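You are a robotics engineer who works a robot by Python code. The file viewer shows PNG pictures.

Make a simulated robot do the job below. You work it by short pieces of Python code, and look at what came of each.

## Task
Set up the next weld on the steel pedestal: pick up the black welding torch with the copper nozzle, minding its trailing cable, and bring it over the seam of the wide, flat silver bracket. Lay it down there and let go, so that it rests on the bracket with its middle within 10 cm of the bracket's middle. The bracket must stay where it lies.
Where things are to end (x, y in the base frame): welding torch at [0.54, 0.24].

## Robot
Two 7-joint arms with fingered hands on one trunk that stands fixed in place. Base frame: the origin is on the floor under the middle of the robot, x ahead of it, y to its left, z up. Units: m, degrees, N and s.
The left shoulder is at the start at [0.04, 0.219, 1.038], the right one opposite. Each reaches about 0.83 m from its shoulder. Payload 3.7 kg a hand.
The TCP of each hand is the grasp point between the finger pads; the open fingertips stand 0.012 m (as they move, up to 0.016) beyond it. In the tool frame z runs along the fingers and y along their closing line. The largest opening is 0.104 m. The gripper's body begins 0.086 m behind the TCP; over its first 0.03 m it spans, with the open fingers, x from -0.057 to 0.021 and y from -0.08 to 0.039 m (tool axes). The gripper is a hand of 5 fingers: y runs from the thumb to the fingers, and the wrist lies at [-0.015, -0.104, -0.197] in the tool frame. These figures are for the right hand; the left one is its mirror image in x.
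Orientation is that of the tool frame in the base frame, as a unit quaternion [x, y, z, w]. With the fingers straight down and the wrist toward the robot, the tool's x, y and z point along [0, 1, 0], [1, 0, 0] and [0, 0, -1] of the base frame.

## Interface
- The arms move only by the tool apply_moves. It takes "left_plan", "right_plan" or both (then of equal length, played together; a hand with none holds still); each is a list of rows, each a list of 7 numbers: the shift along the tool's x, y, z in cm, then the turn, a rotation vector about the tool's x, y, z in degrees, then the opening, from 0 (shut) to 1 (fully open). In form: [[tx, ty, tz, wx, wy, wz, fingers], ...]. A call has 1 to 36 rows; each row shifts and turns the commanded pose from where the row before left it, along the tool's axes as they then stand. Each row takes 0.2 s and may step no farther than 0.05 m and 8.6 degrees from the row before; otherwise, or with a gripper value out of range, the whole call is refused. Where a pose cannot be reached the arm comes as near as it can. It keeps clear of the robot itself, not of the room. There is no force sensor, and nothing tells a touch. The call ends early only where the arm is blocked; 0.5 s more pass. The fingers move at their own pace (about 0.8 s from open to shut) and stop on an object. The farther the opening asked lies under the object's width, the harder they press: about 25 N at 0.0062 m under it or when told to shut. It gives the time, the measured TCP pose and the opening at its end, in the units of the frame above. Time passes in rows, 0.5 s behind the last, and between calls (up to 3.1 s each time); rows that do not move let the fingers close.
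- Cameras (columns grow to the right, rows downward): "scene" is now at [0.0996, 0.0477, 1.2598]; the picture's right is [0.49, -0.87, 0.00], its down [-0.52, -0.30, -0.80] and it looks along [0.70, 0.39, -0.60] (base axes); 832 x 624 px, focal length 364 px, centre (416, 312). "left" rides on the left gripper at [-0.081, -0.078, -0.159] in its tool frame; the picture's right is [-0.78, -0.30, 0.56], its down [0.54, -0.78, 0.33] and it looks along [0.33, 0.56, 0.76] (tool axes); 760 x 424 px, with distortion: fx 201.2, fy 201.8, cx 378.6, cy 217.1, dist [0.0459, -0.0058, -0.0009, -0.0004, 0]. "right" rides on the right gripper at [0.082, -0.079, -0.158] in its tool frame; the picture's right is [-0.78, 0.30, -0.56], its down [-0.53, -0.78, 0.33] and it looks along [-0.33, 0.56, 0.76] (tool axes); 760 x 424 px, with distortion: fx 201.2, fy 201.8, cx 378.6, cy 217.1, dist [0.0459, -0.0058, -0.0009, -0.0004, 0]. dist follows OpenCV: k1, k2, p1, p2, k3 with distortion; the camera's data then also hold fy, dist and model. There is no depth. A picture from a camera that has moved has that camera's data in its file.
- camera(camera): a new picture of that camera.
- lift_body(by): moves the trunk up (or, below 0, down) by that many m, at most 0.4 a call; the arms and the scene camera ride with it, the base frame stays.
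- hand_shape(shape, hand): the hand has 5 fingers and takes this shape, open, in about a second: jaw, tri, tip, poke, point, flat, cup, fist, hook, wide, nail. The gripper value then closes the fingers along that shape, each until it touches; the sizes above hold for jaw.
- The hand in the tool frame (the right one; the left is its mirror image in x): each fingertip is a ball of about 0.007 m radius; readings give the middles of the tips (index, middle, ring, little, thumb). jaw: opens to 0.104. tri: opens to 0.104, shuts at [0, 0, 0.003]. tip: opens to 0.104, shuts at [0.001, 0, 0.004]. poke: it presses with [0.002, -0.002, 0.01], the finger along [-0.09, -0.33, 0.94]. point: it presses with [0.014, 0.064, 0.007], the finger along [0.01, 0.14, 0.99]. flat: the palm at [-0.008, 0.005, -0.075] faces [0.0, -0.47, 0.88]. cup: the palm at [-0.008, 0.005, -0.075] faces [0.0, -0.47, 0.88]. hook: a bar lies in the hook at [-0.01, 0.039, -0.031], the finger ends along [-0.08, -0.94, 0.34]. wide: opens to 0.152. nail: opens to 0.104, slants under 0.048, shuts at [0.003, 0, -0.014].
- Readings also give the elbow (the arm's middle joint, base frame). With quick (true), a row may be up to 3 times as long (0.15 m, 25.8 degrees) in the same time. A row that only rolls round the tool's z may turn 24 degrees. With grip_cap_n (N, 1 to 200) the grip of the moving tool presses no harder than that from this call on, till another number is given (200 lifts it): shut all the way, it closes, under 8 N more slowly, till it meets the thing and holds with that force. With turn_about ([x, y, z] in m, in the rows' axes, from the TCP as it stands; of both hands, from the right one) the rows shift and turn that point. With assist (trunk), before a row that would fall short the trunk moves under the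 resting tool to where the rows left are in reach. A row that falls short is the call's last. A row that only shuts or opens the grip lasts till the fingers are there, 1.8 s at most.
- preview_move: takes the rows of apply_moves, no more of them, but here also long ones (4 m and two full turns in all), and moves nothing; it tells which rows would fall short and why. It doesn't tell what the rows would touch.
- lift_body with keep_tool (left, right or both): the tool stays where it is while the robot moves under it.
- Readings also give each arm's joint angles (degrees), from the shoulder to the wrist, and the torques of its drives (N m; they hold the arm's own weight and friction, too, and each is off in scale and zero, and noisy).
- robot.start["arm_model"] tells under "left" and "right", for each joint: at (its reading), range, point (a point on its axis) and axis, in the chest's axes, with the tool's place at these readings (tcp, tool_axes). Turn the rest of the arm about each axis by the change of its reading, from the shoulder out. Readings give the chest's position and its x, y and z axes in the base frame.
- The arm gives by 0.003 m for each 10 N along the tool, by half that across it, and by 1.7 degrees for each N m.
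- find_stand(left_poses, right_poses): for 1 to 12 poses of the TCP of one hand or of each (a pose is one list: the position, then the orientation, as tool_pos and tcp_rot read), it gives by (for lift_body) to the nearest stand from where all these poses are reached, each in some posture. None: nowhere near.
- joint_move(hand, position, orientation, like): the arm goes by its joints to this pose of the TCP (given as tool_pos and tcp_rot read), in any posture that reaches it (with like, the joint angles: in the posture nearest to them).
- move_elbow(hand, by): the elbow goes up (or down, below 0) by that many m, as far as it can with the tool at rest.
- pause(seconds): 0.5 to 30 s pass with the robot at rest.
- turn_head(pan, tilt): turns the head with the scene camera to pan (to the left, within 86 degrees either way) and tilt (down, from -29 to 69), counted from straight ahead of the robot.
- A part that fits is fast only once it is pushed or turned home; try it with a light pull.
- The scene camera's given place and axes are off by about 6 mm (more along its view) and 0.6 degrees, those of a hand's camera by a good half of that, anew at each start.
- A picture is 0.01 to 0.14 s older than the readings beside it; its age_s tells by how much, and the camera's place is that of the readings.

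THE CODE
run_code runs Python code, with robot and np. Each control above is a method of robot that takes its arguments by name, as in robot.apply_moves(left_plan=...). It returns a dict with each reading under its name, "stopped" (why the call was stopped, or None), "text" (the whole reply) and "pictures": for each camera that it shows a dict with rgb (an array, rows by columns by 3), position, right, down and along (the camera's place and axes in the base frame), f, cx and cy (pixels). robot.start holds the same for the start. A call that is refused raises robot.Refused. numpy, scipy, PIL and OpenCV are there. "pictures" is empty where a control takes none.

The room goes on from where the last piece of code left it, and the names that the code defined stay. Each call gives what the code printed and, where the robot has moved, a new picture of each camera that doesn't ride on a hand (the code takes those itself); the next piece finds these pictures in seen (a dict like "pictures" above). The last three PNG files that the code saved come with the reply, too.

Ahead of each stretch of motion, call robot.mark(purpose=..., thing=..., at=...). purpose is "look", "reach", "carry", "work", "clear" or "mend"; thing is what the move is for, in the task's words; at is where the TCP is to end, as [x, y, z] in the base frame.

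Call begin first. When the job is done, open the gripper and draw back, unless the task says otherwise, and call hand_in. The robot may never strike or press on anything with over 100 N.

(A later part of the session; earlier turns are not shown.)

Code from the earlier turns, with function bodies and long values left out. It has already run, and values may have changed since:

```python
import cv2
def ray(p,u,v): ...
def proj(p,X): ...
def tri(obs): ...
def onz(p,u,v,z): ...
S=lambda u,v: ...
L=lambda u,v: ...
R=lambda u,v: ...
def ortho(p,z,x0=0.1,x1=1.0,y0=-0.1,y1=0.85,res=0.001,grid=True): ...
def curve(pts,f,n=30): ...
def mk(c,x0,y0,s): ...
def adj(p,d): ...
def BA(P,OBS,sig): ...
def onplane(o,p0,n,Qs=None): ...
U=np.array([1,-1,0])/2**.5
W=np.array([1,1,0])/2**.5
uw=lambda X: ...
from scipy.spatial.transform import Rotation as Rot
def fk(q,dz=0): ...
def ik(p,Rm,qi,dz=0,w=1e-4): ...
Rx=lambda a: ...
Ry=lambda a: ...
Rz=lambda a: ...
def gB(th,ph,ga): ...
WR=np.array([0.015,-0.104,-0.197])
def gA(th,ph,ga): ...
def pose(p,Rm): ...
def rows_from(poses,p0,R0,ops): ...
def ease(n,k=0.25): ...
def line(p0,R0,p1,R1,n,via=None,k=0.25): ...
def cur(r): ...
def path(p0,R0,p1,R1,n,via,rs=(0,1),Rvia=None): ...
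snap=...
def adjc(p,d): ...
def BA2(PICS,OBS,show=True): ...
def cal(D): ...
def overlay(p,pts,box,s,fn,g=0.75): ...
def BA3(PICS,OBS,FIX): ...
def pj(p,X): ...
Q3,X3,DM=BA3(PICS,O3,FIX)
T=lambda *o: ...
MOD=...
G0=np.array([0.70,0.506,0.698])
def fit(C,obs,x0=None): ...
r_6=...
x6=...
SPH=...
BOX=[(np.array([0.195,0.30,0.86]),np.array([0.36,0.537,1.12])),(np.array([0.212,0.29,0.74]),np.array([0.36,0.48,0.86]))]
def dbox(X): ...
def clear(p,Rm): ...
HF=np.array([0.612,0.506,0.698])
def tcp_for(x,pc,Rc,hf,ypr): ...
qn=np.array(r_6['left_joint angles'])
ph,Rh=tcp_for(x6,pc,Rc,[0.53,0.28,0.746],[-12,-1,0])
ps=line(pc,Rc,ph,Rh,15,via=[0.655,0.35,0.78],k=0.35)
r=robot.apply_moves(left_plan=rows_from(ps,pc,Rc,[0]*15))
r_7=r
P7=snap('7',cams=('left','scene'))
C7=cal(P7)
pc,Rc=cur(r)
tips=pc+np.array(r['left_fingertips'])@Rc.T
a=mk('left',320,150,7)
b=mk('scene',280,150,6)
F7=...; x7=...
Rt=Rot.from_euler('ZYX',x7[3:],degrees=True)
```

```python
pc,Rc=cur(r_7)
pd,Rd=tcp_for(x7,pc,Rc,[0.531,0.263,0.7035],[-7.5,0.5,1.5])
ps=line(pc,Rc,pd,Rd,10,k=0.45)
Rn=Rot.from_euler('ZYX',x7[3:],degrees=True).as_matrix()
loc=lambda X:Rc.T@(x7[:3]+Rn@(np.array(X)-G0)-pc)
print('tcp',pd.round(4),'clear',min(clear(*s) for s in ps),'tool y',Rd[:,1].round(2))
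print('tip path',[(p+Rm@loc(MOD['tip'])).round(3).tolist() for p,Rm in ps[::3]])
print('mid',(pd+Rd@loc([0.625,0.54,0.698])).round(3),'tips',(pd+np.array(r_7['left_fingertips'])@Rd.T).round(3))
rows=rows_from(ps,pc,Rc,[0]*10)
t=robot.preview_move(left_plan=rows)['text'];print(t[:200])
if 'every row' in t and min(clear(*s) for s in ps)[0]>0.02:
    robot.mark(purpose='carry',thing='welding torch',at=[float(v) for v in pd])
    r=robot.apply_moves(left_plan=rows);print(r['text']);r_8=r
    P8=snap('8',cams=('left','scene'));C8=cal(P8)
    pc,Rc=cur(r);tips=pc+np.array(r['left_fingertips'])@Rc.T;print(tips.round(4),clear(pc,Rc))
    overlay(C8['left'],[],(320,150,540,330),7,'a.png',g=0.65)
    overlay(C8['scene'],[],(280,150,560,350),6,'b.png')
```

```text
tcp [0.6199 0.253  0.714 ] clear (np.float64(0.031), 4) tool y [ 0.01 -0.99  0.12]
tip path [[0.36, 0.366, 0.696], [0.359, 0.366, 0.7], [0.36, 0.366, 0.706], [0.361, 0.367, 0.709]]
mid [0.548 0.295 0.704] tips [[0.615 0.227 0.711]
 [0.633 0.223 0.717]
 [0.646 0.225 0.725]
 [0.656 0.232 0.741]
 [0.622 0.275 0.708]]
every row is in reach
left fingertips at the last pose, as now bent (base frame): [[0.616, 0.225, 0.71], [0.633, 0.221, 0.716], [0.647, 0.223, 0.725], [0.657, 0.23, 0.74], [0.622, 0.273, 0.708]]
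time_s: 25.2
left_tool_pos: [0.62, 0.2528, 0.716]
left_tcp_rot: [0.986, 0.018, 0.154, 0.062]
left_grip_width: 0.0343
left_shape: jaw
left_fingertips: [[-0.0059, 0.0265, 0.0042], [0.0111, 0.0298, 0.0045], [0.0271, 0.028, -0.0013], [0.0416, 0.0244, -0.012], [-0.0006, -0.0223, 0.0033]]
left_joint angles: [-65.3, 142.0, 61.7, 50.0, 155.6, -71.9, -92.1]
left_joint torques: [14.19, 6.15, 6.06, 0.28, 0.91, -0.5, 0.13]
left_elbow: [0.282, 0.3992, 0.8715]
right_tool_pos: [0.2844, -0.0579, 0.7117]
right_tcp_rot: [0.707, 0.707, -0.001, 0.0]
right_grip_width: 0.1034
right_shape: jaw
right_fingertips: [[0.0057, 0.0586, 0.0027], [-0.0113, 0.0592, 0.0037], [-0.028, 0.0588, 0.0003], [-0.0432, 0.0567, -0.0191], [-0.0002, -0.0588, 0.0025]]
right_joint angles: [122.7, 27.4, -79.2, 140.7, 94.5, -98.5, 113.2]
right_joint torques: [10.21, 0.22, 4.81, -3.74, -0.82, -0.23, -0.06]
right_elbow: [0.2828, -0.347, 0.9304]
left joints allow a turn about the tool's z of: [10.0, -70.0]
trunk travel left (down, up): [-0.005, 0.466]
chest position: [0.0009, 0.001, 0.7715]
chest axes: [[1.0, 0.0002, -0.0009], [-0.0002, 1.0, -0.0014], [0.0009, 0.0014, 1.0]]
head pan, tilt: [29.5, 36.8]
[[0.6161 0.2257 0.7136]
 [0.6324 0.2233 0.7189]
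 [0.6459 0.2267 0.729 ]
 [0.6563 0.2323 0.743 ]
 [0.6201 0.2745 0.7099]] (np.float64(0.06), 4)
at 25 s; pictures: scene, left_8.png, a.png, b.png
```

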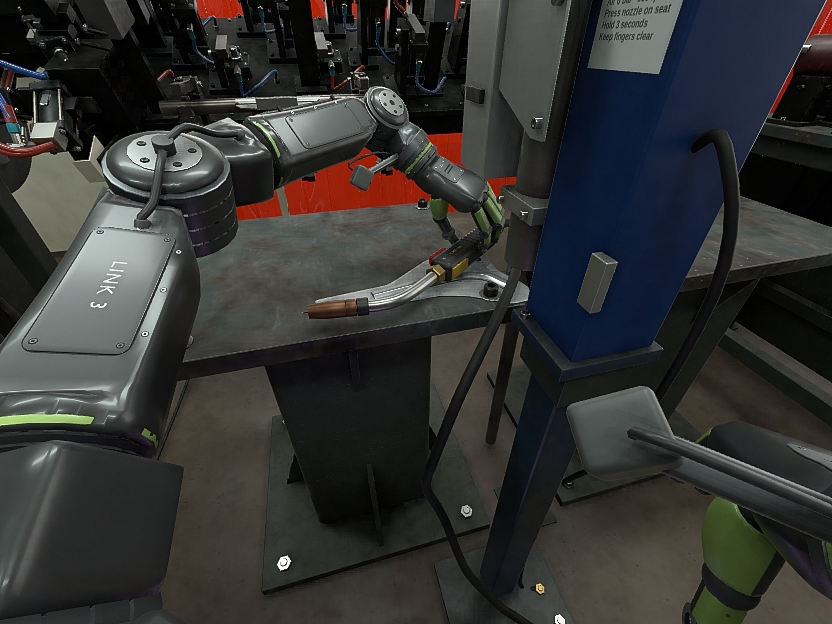

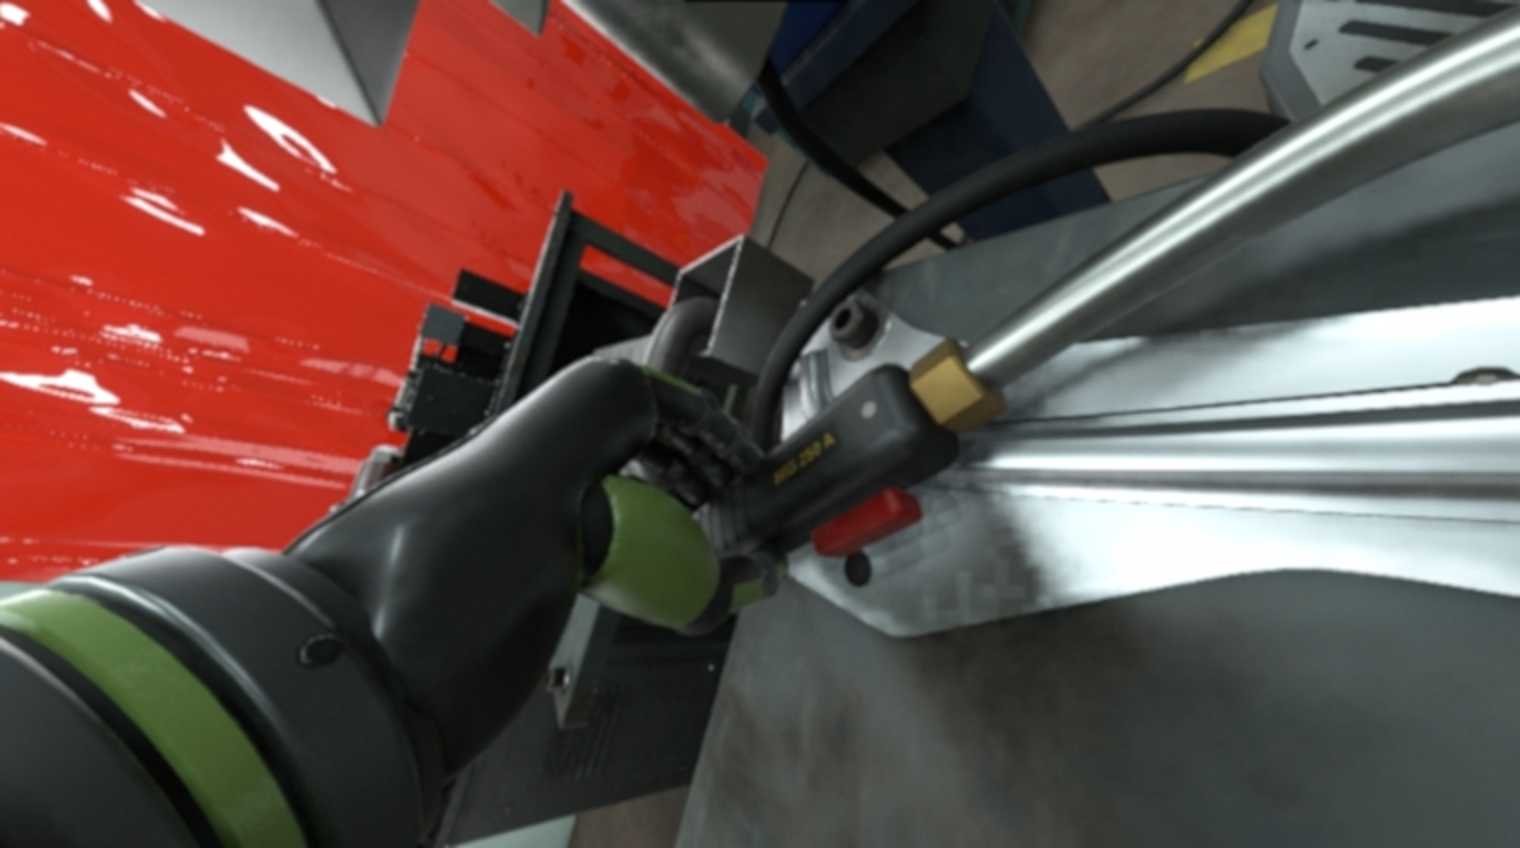

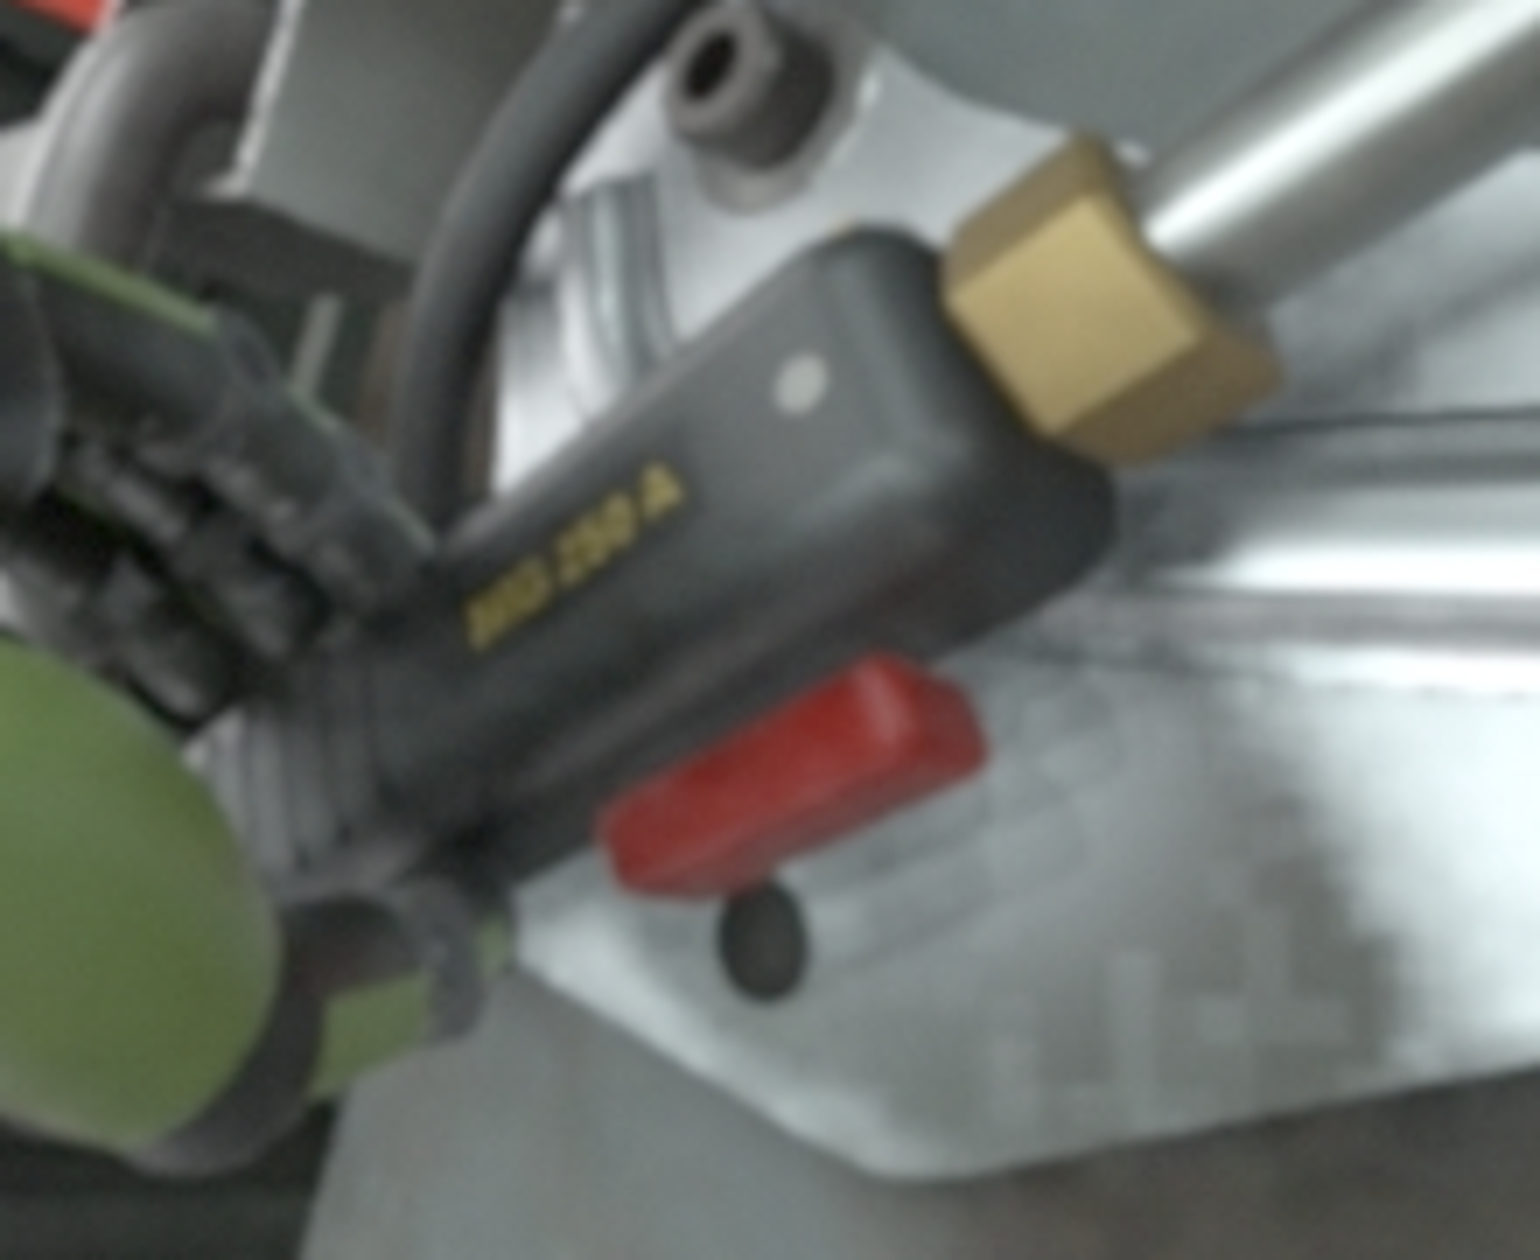

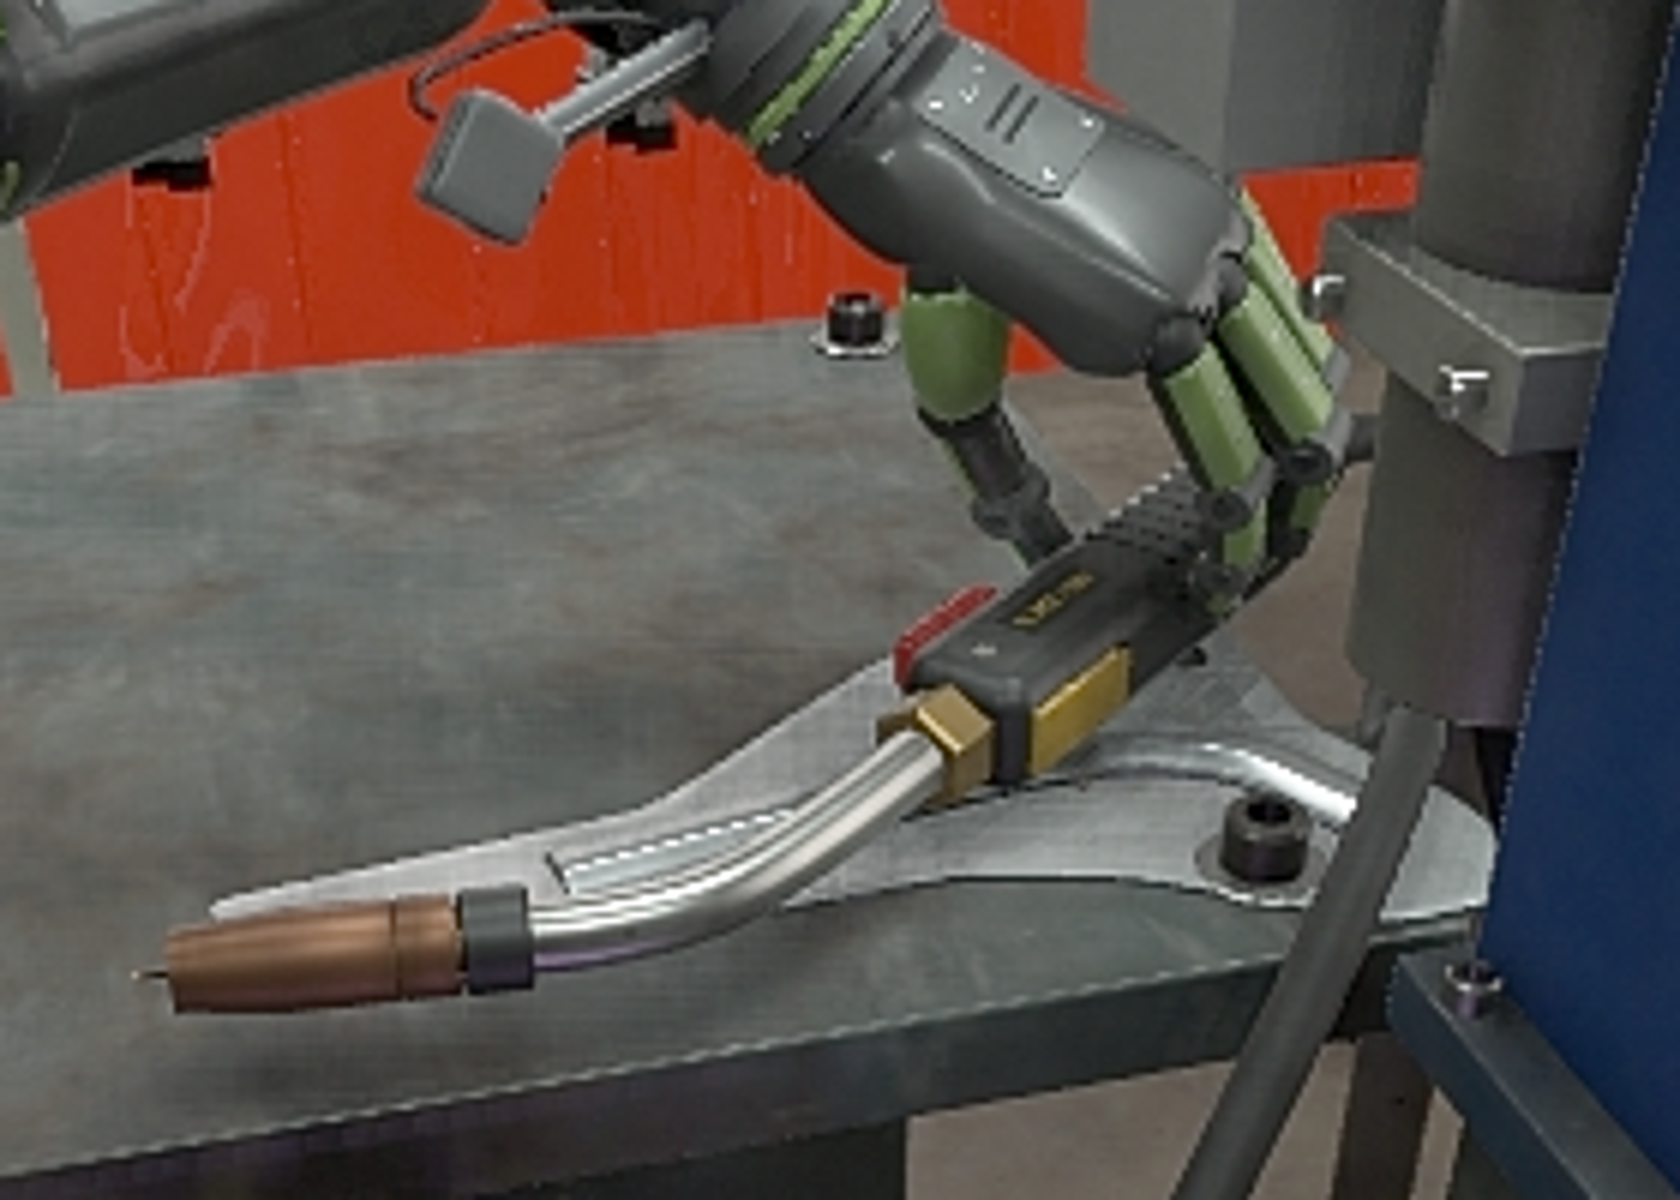

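```python
a=mk('left',320,150,7);b=mk('scene',280,150,6)
x8,F8=fit(C8,[('screw',a(802,385)),('textA',a(675,480)),('textM',a(475,628)),('nut',a(1092,195)),
  ('tip',b(170,972)),('nozbase',b(460,944)),('screw',b(984,650)),('yf',b(1032,718)),('yr',b(1122,648)),('textM',b(1080,577)),('textA',b(1020,623))],x7)
print('bracket', [(k,(pj(C8['scene'],X3[k])).round(1)) for k in['brk c1']], b(210,908))
pc,Rc=cur(r_8)
mid=F8([0.625,0.54,0.698]);print('dist',np.linalg.norm(mid[:2]-[0.54,0.24]))
pe=np.array([0.555,0.385,0.83]);Re=Rc
pu=pc+[-0.002,0.002,0.036]
ps=line(pc,Rc,pu,Rc,4,k=0.5)
ps=[(pc+[0,0,z],Rc) for z in(0.004,0.013,0.026)]
s0_=pc+[0,0,0.026]
for s in(0.13,0.27,0.42,0.57,0.72,0.85,0.95,1.0):
    ps.append(((1-s)**2*s0_+2*s*(1-s)*(pc+[-0.005,0.01,0.085])+s*s*pe,Rc))
print([clear(*s) for s in ps]);print([s[0].round(3).tolist() for s in ps])
rel=[[0,0,0,0,0,0,o] for o in(0.3,0.42,0.55,0.66)]
rows=rel+rows_from(ps,pc,Rc,[0.7,0.72,0.75,0.8,0.85,0.9,0.95,1,1,1,1])
print(robot.preview_move(left_plan=rows)['text'][:250])
```

```text
grasp pt [0.6192 0.2512 0.7077] yaw,pitch,roll [-4.4  0.2  1.1] res [1.  1.7 0.9 1.8 1.4 0.8 0.5 1.7 1.2 2.1 0.2]
   tip [0.3565 0.3527 0.7114]
   nozbase [0.397  0.3094 0.709 ]
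   handle front [0.5315 0.258  0.7079]
   tail [0.7457 0.2404 0.7073]
   bbox mid [0.5471 0.2909 0.7085]
bracket [('brk c1', array([314.9, 301.4]))] ('scene', 314.5833333333333, 300.91666666666663)
dist 0.05134546421249324
[(np.float64(0.058), 4), (np.float64(0.052), 4), (np.float64(0.046), 4), (np.float64(0.042), 4), (np.float64(0.037), 6), (np.float64(0.036), 6), (np.float64(0.041), 8), (np.float64(0.046), 8), (np.float64(0.054), 8), (np.float64(0.067), 8), (np.float64(0.076), 8)]
[[0.62, 0.253, 0.72], [0.62, 0.253, 0.729], [0.62, 0.253, 0.742], [0.618, 0.257, 0.757], [0.613, 0.266, 0.772], [0.606, 0.281, 0.786], [0.596, 0.301, 0.8], [0.584, 0.325, 0.811], [0.572, 0.351, 0.821], [0.561, 0.373, 0.827], [0.555, 0.385, 0.83]]
every row is in reach
left fingertips at the last pose, as now bent (base frame): [[0.552, 0.357, 0.825], [0.568, 0.354, 0.83], [0.582, 0.357, 0.84], [0.593, 0.362, 0.854], [0.557, 0.405, 0.822]]
at 25 s; pictures: scene
```

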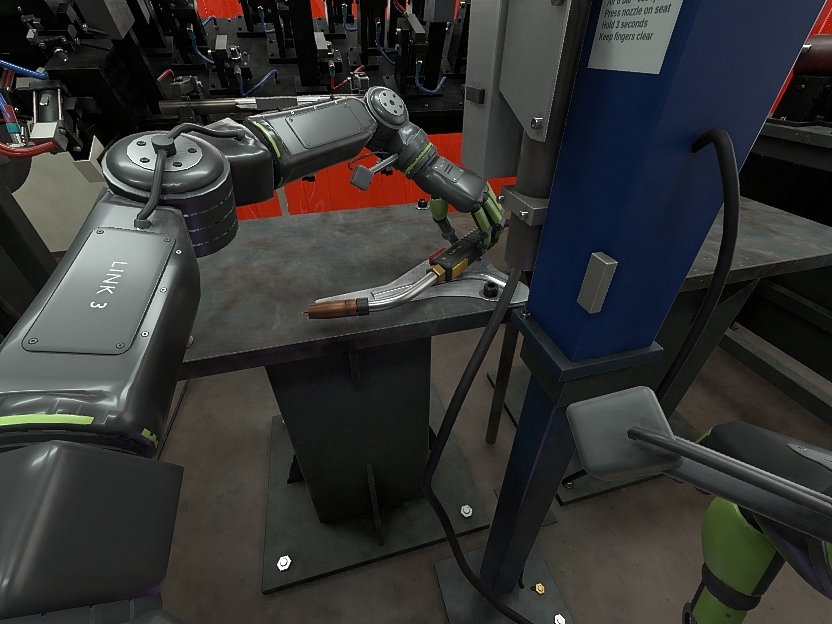

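```python
robot.mark(purpose='clear',thing='welding torch',at=[float(v) for v in pe])
r=robot.apply_moves(left_plan=rows);print(r['text']);r_9=r
P9=snap('9',cams=('left','scene'));C9=cal(P9)
overlay(C9['scene'],[],(280,180,560,350),6,'b.png')
ortho(C9['scene'],0.70,x0=0.3,x1=0.8,y0=0.05,y1=0.55,res=0.0005).save('a.png')
```

```text
time_s: 30.1
left_tool_pos: [0.5559, 0.3813, 0.8289]
left_tcp_rot: [0.985, 0.013, 0.159, 0.061]
left_grip_width: 0.099
left_shape: jaw
left_fingertips: [[-0.0065, 0.0582, 0.0044], [0.012, 0.059, 0.0036], [0.0281, 0.0602, -0.0002], [0.0435, 0.0574, -0.0196], [0.0003, -0.06, 0.0005]]
left_joint angles: [-55.6, 138.0, 64.1, 30.2, 152.2, -100.1, -96.2]
left_joint torques: [14.2, 6.73, 4.56, -1.52, 0.62, 0.29, 0.11]
left_elbow: [0.2481, 0.4209, 0.8981]
right_tool_pos: [0.2843, -0.0582, 0.7118]
right_tcp_rot: [0.707, 0.707, -0.001, 0.0]
right_grip_width: 0.1034
right_shape: jaw
right_fingertips: [[0.0057, 0.0586, 0.0027], [-0.0113, 0.0592, 0.0037], [-0.028, 0.0588, 0.0003], [-0.0432, 0.0567, -0.0191], [-0.0002, -0.0588, 0.0025]]
right_joint angles: [123.2, 27.6, -78.6, 140.1, 95.2, -98.8, 112.6]
right_joint torques: [10.38, -0.77, 4.7, -4.09, -0.83, -0.25, -0.02]
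right_elbow: [0.281, -0.3472, 0.9314]
left joints allow a turn about the tool's z of: [0.0, -200.0]
trunk travel left (down, up): [-0.005, 0.466]
chest position: [0.0006, 0.0013, 0.766]
chest axes: [[1.0, 0.0, -0.0007], [0.0, 1.0, -0.0013], [0.0007, 0.0013, 1.0]]
head pan, tilt: [29.5, 36.8]
at 30 s; pictures: scene, left_9.png, b.png, a.png
```

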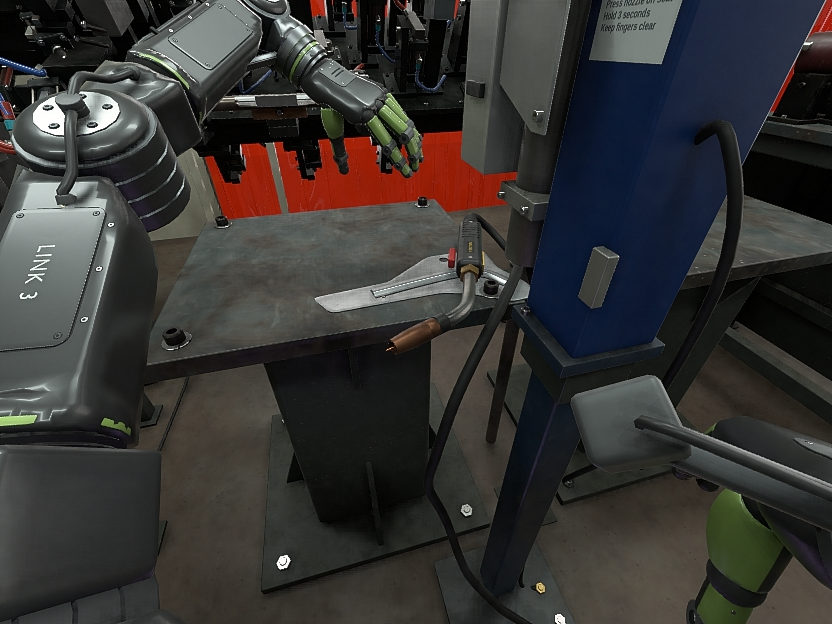

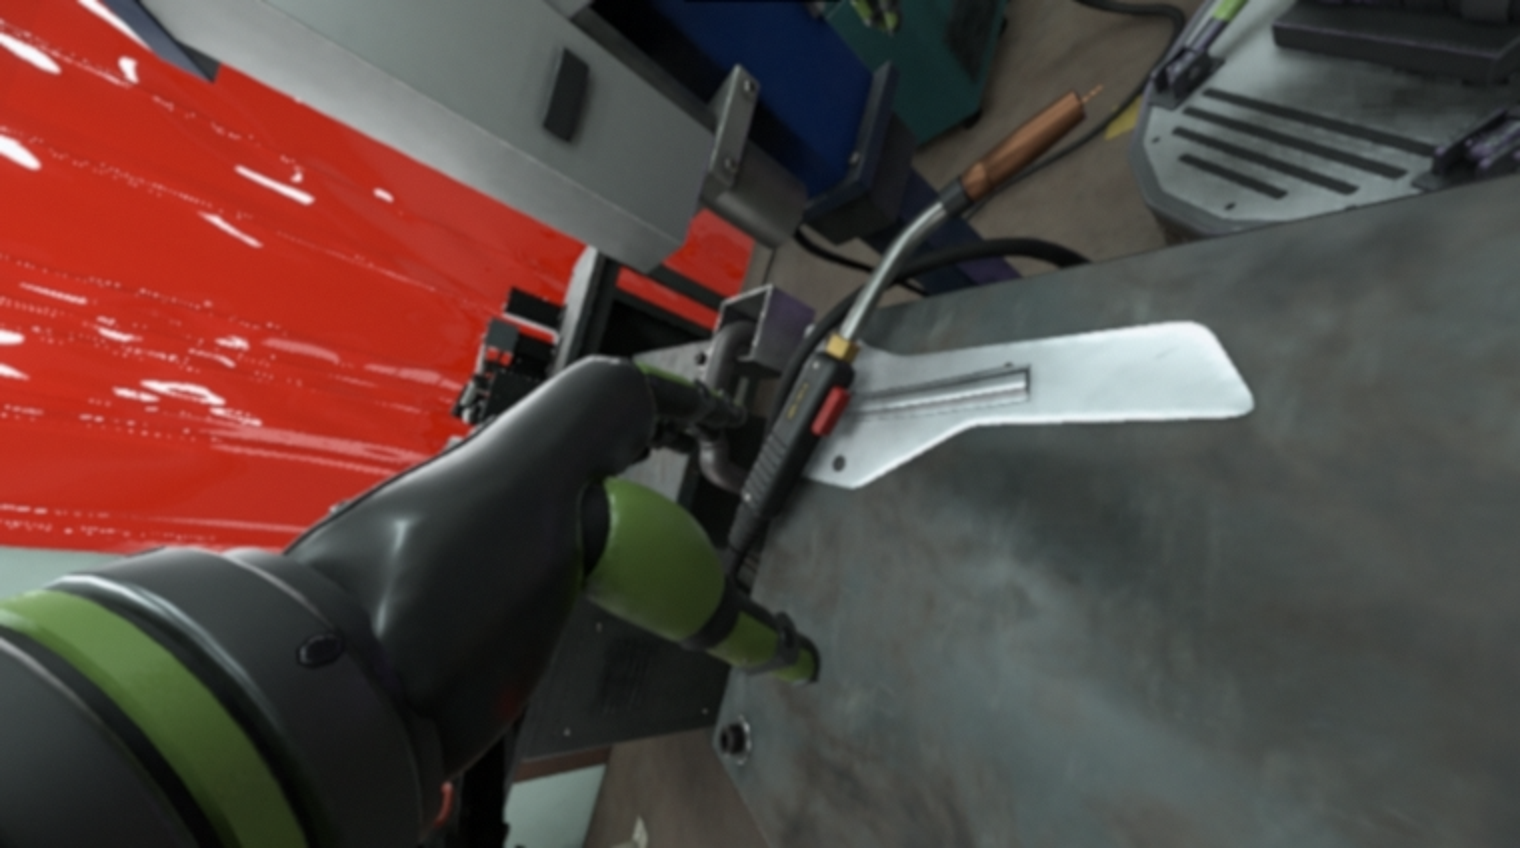

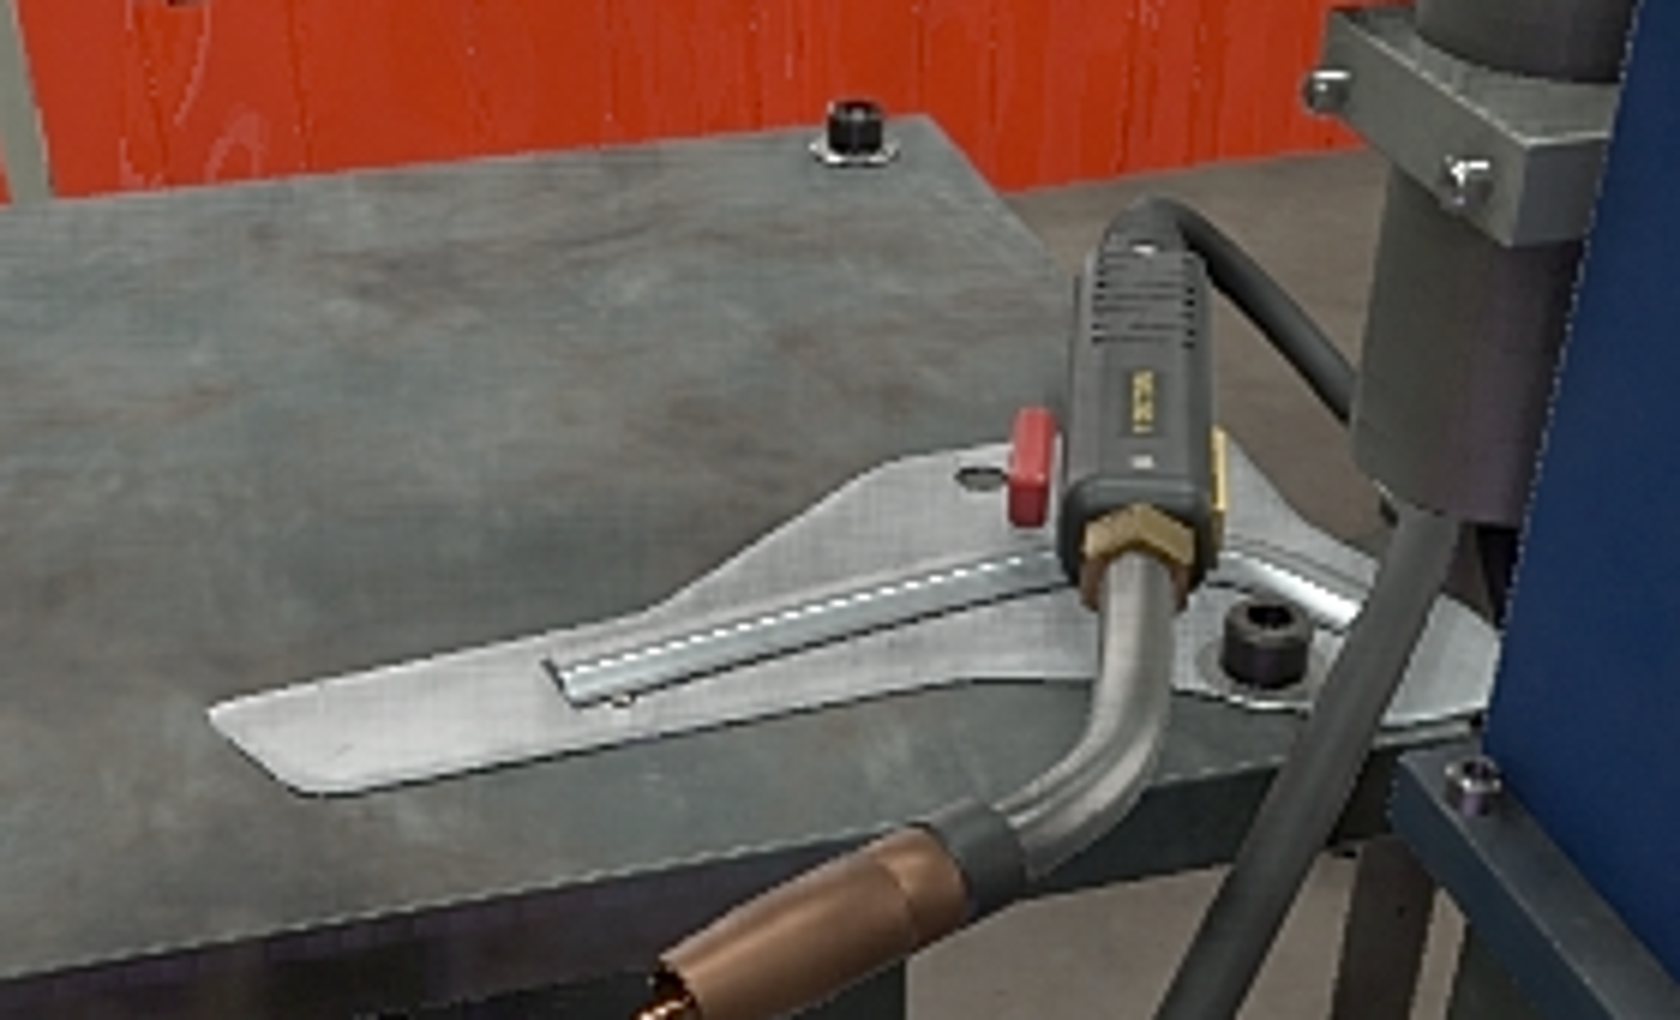

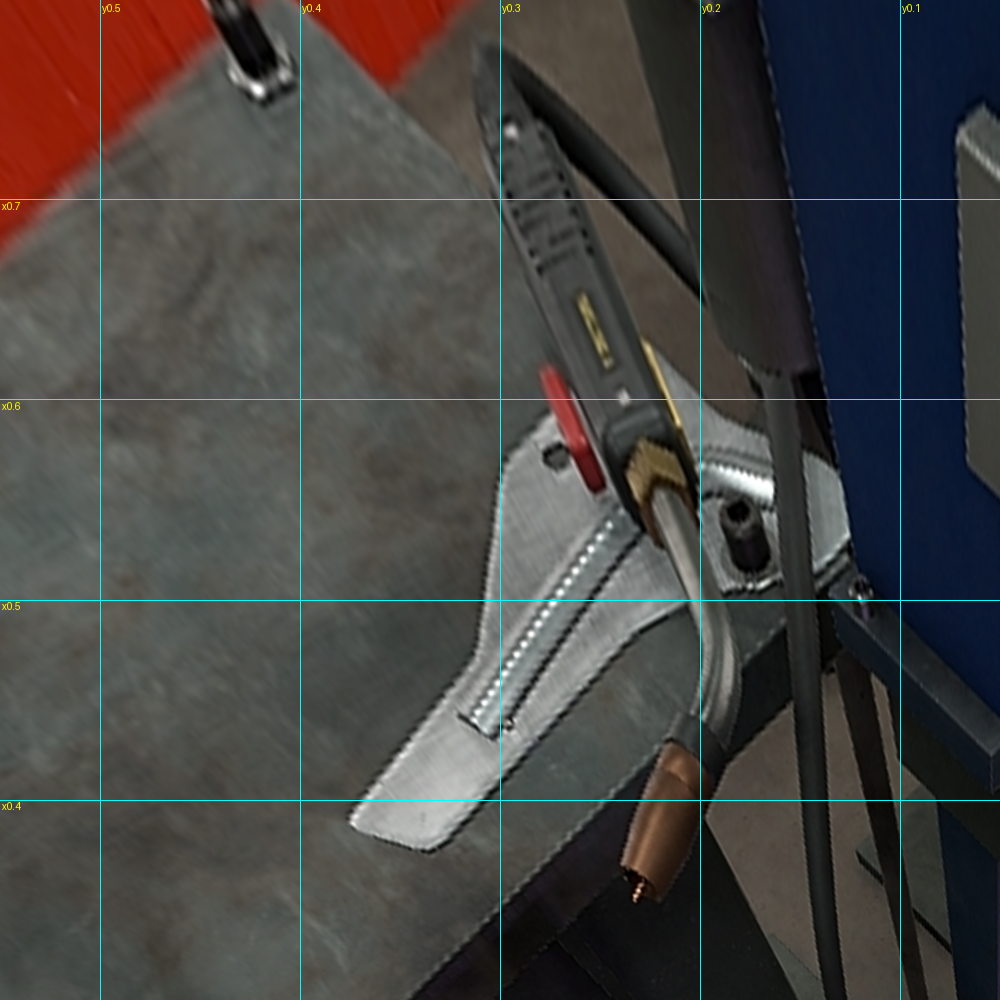

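```python
b=mk('scene',280,180,6);a=mk('left',0,0,2)
x9,F9=fit(C9,[('screw',b(1143,461)),('textA',b(1138,432)),('textM',b(1142,374)),('nut',b(1138,527)),('screw2',b(1145,247)),('tip',b(678,1000)),('nozbase',b(950,865)),
  ('tip',a(1079,104)),('nozbase',a(967,187)),('screw2',a(748,497)),('textM',a(791,416)),('textA',a(806,385))],np.r_[0.65,0.26,0.705,22,0,0])
mid=F9([0.625,0.54,0.698]);print('dist bbox mid',np.linalg.norm(mid[:2]-[0.54,0.24]))
for xx in(0.62,0.64,0.66): X=F9([xx,0.512,0.698]);print('com?',xx,X.round(3),np.linalg.norm(X[:2]-[0.54,0.24]).round(3))
print('bracket',onz(C9['scene'],*b(208,712)[1:],0.682),X3['brk c1'],onz(C9['scene'],*b(980,477)[1:],0.6833),X3['hole'])
r=robot.pause(seconds=5);print(r['time_s'])
P10=snap('10',cams=('left','scene'));C10=cal(P10)
overlay(C10['scene'],[],(340,190,560,370),7,'b.png')
overlay(C10['left'],[],(340,30,640,310),5,'a.png')
A=cv2.cvtColor(P9['scene']['rgb'],cv2.COLOR_RGB2GRAY);B=cv2.cvtColor(P10['scene']['rgb'],cv2.COLOR_RGB2GRAY)
pp=np.array([[470,256],[470,221],[398,346],[438,324],[315,299],[422,203],[177,338]],'f4').reshape(-1,1,2)
print((cv2.calcOpticalFlowPyrLK(A,B,pp,None,winSize=(15,15))[0]-pp).reshape(-1,2).round(2))
```

```text
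grasp pt [0.6295 0.25   0.7035] yaw,pitch,roll [22.4  3.  -5.7] res [0.8 0.2 0.4 0.5 1.3 0.8 4.3 1.1 0.9 0.7 2.7 0.5]
   tip [0.3493 0.2219 0.7109]
   nozbase [0.4051 0.2016 0.7112]
   handle front [0.5482 0.2165 0.7081]
   tail [0.7472 0.2974 0.697 ]
   bbox mid [0.5472 0.2527 0.704 ]
dist bbox mid 0.014595859054362378
com? 0.62 [0.553 0.225 0.707] 0.02
com? 0.64 [0.572 0.233 0.706] 0.033
com? 0.66 [0.59  0.24  0.705] 0.05
bracket [0.4061 0.3955 0.682 ] [0.40535174 0.39473168 0.68210488] [0.6003 0.2857 0.6833] [0.59998957 0.28499103 0.68328564]
35.1
[[ 0.03 -0.  ]
 [ 0.03  0.02]
 [-0.05 -0.04]
 [-0.04 -0.01]
 [ 0.02 -0.01]
 [-0.07 -0.07]
 [-0.01  0.  ]]
at 35 s; pictures: scene, left_10.png, b.png, a.png
```

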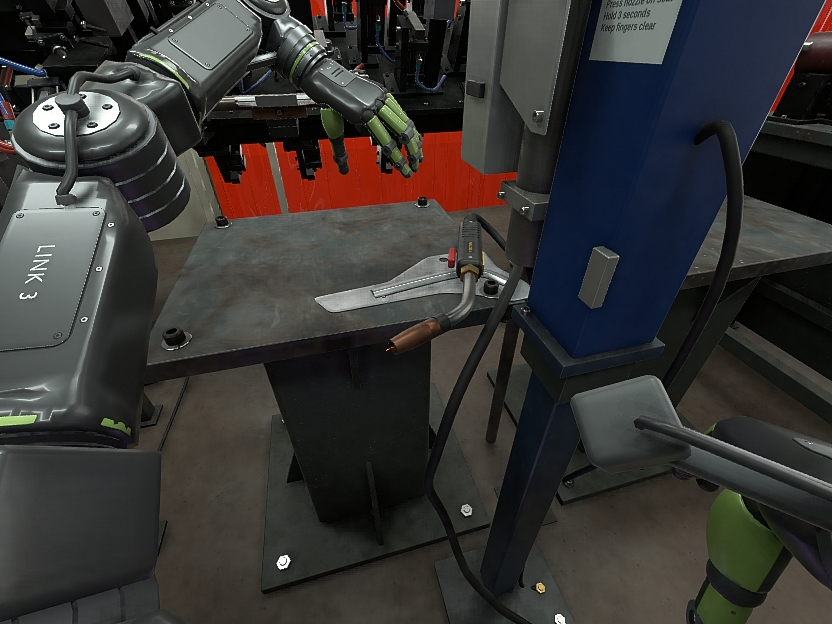

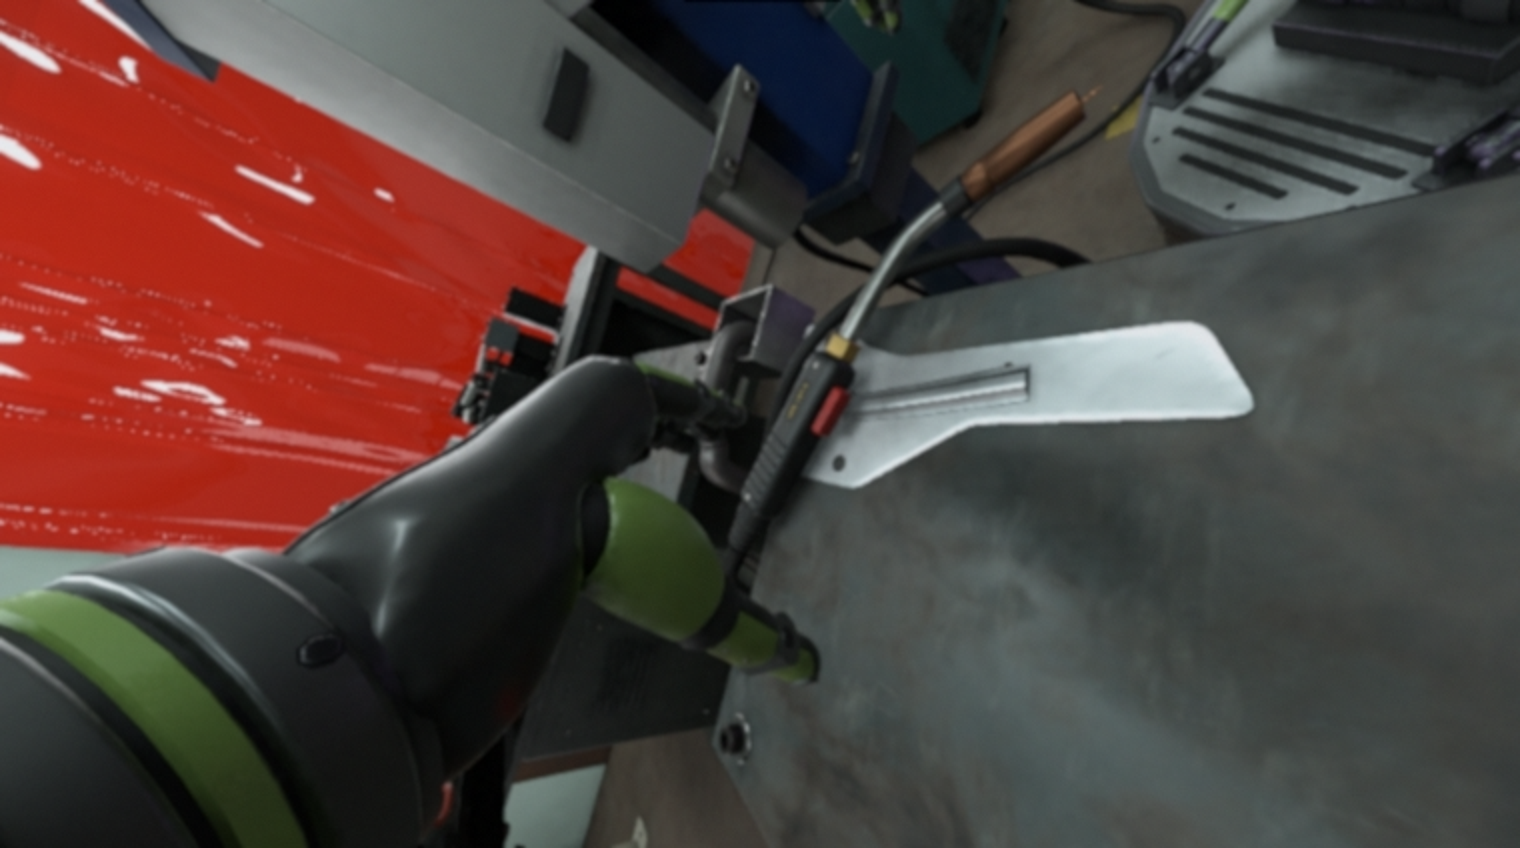

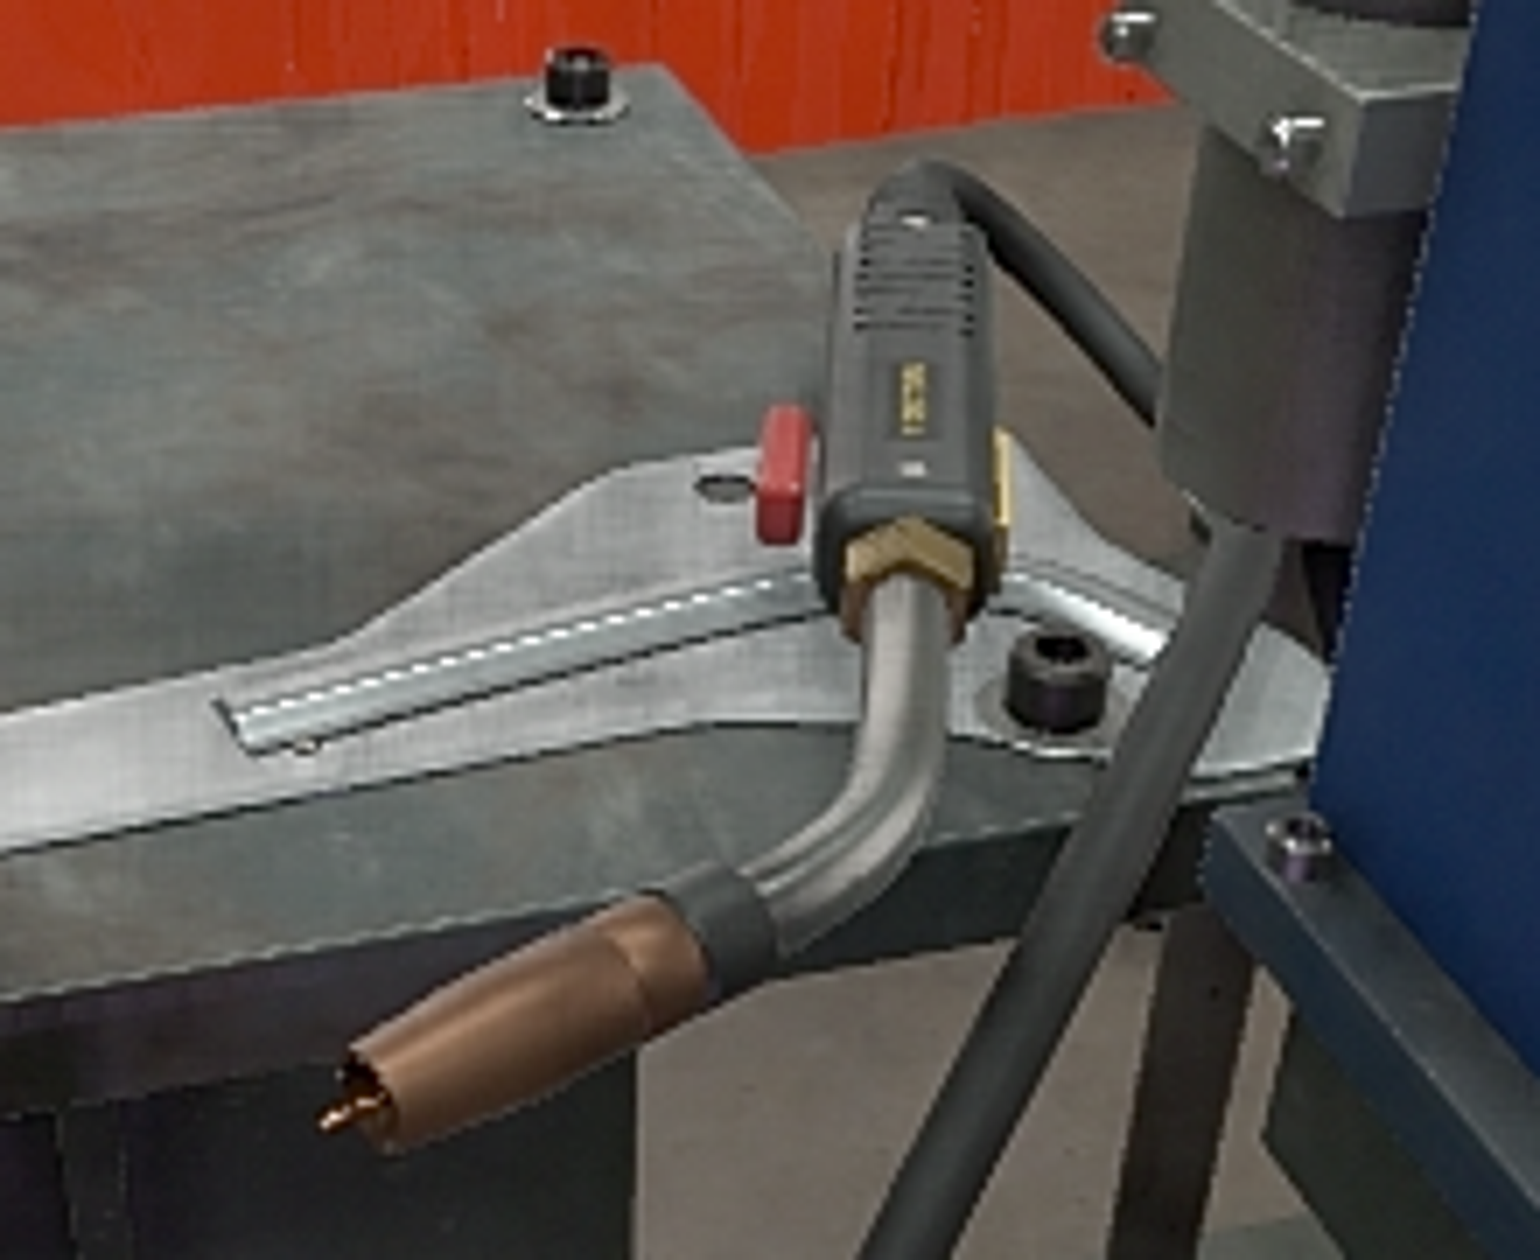

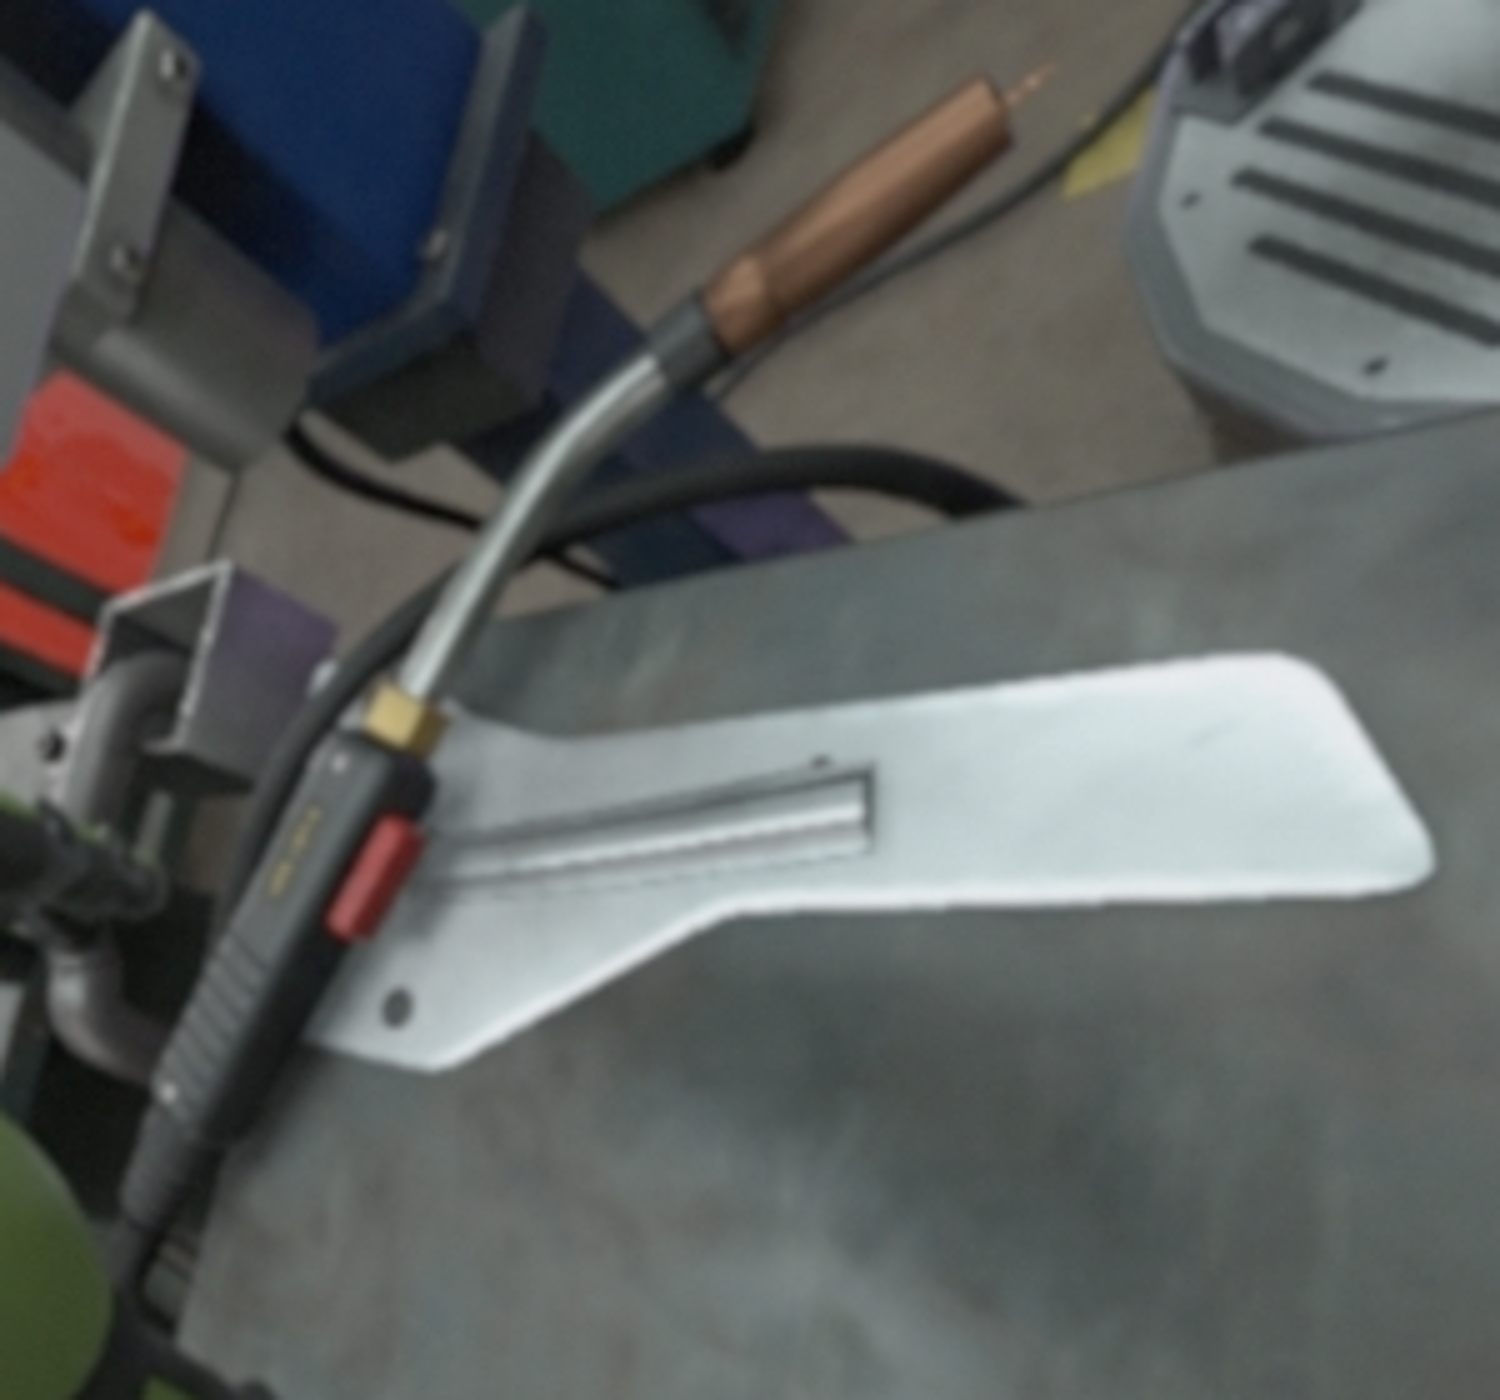

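Request:
hand_in()

```text
Handed in.
```

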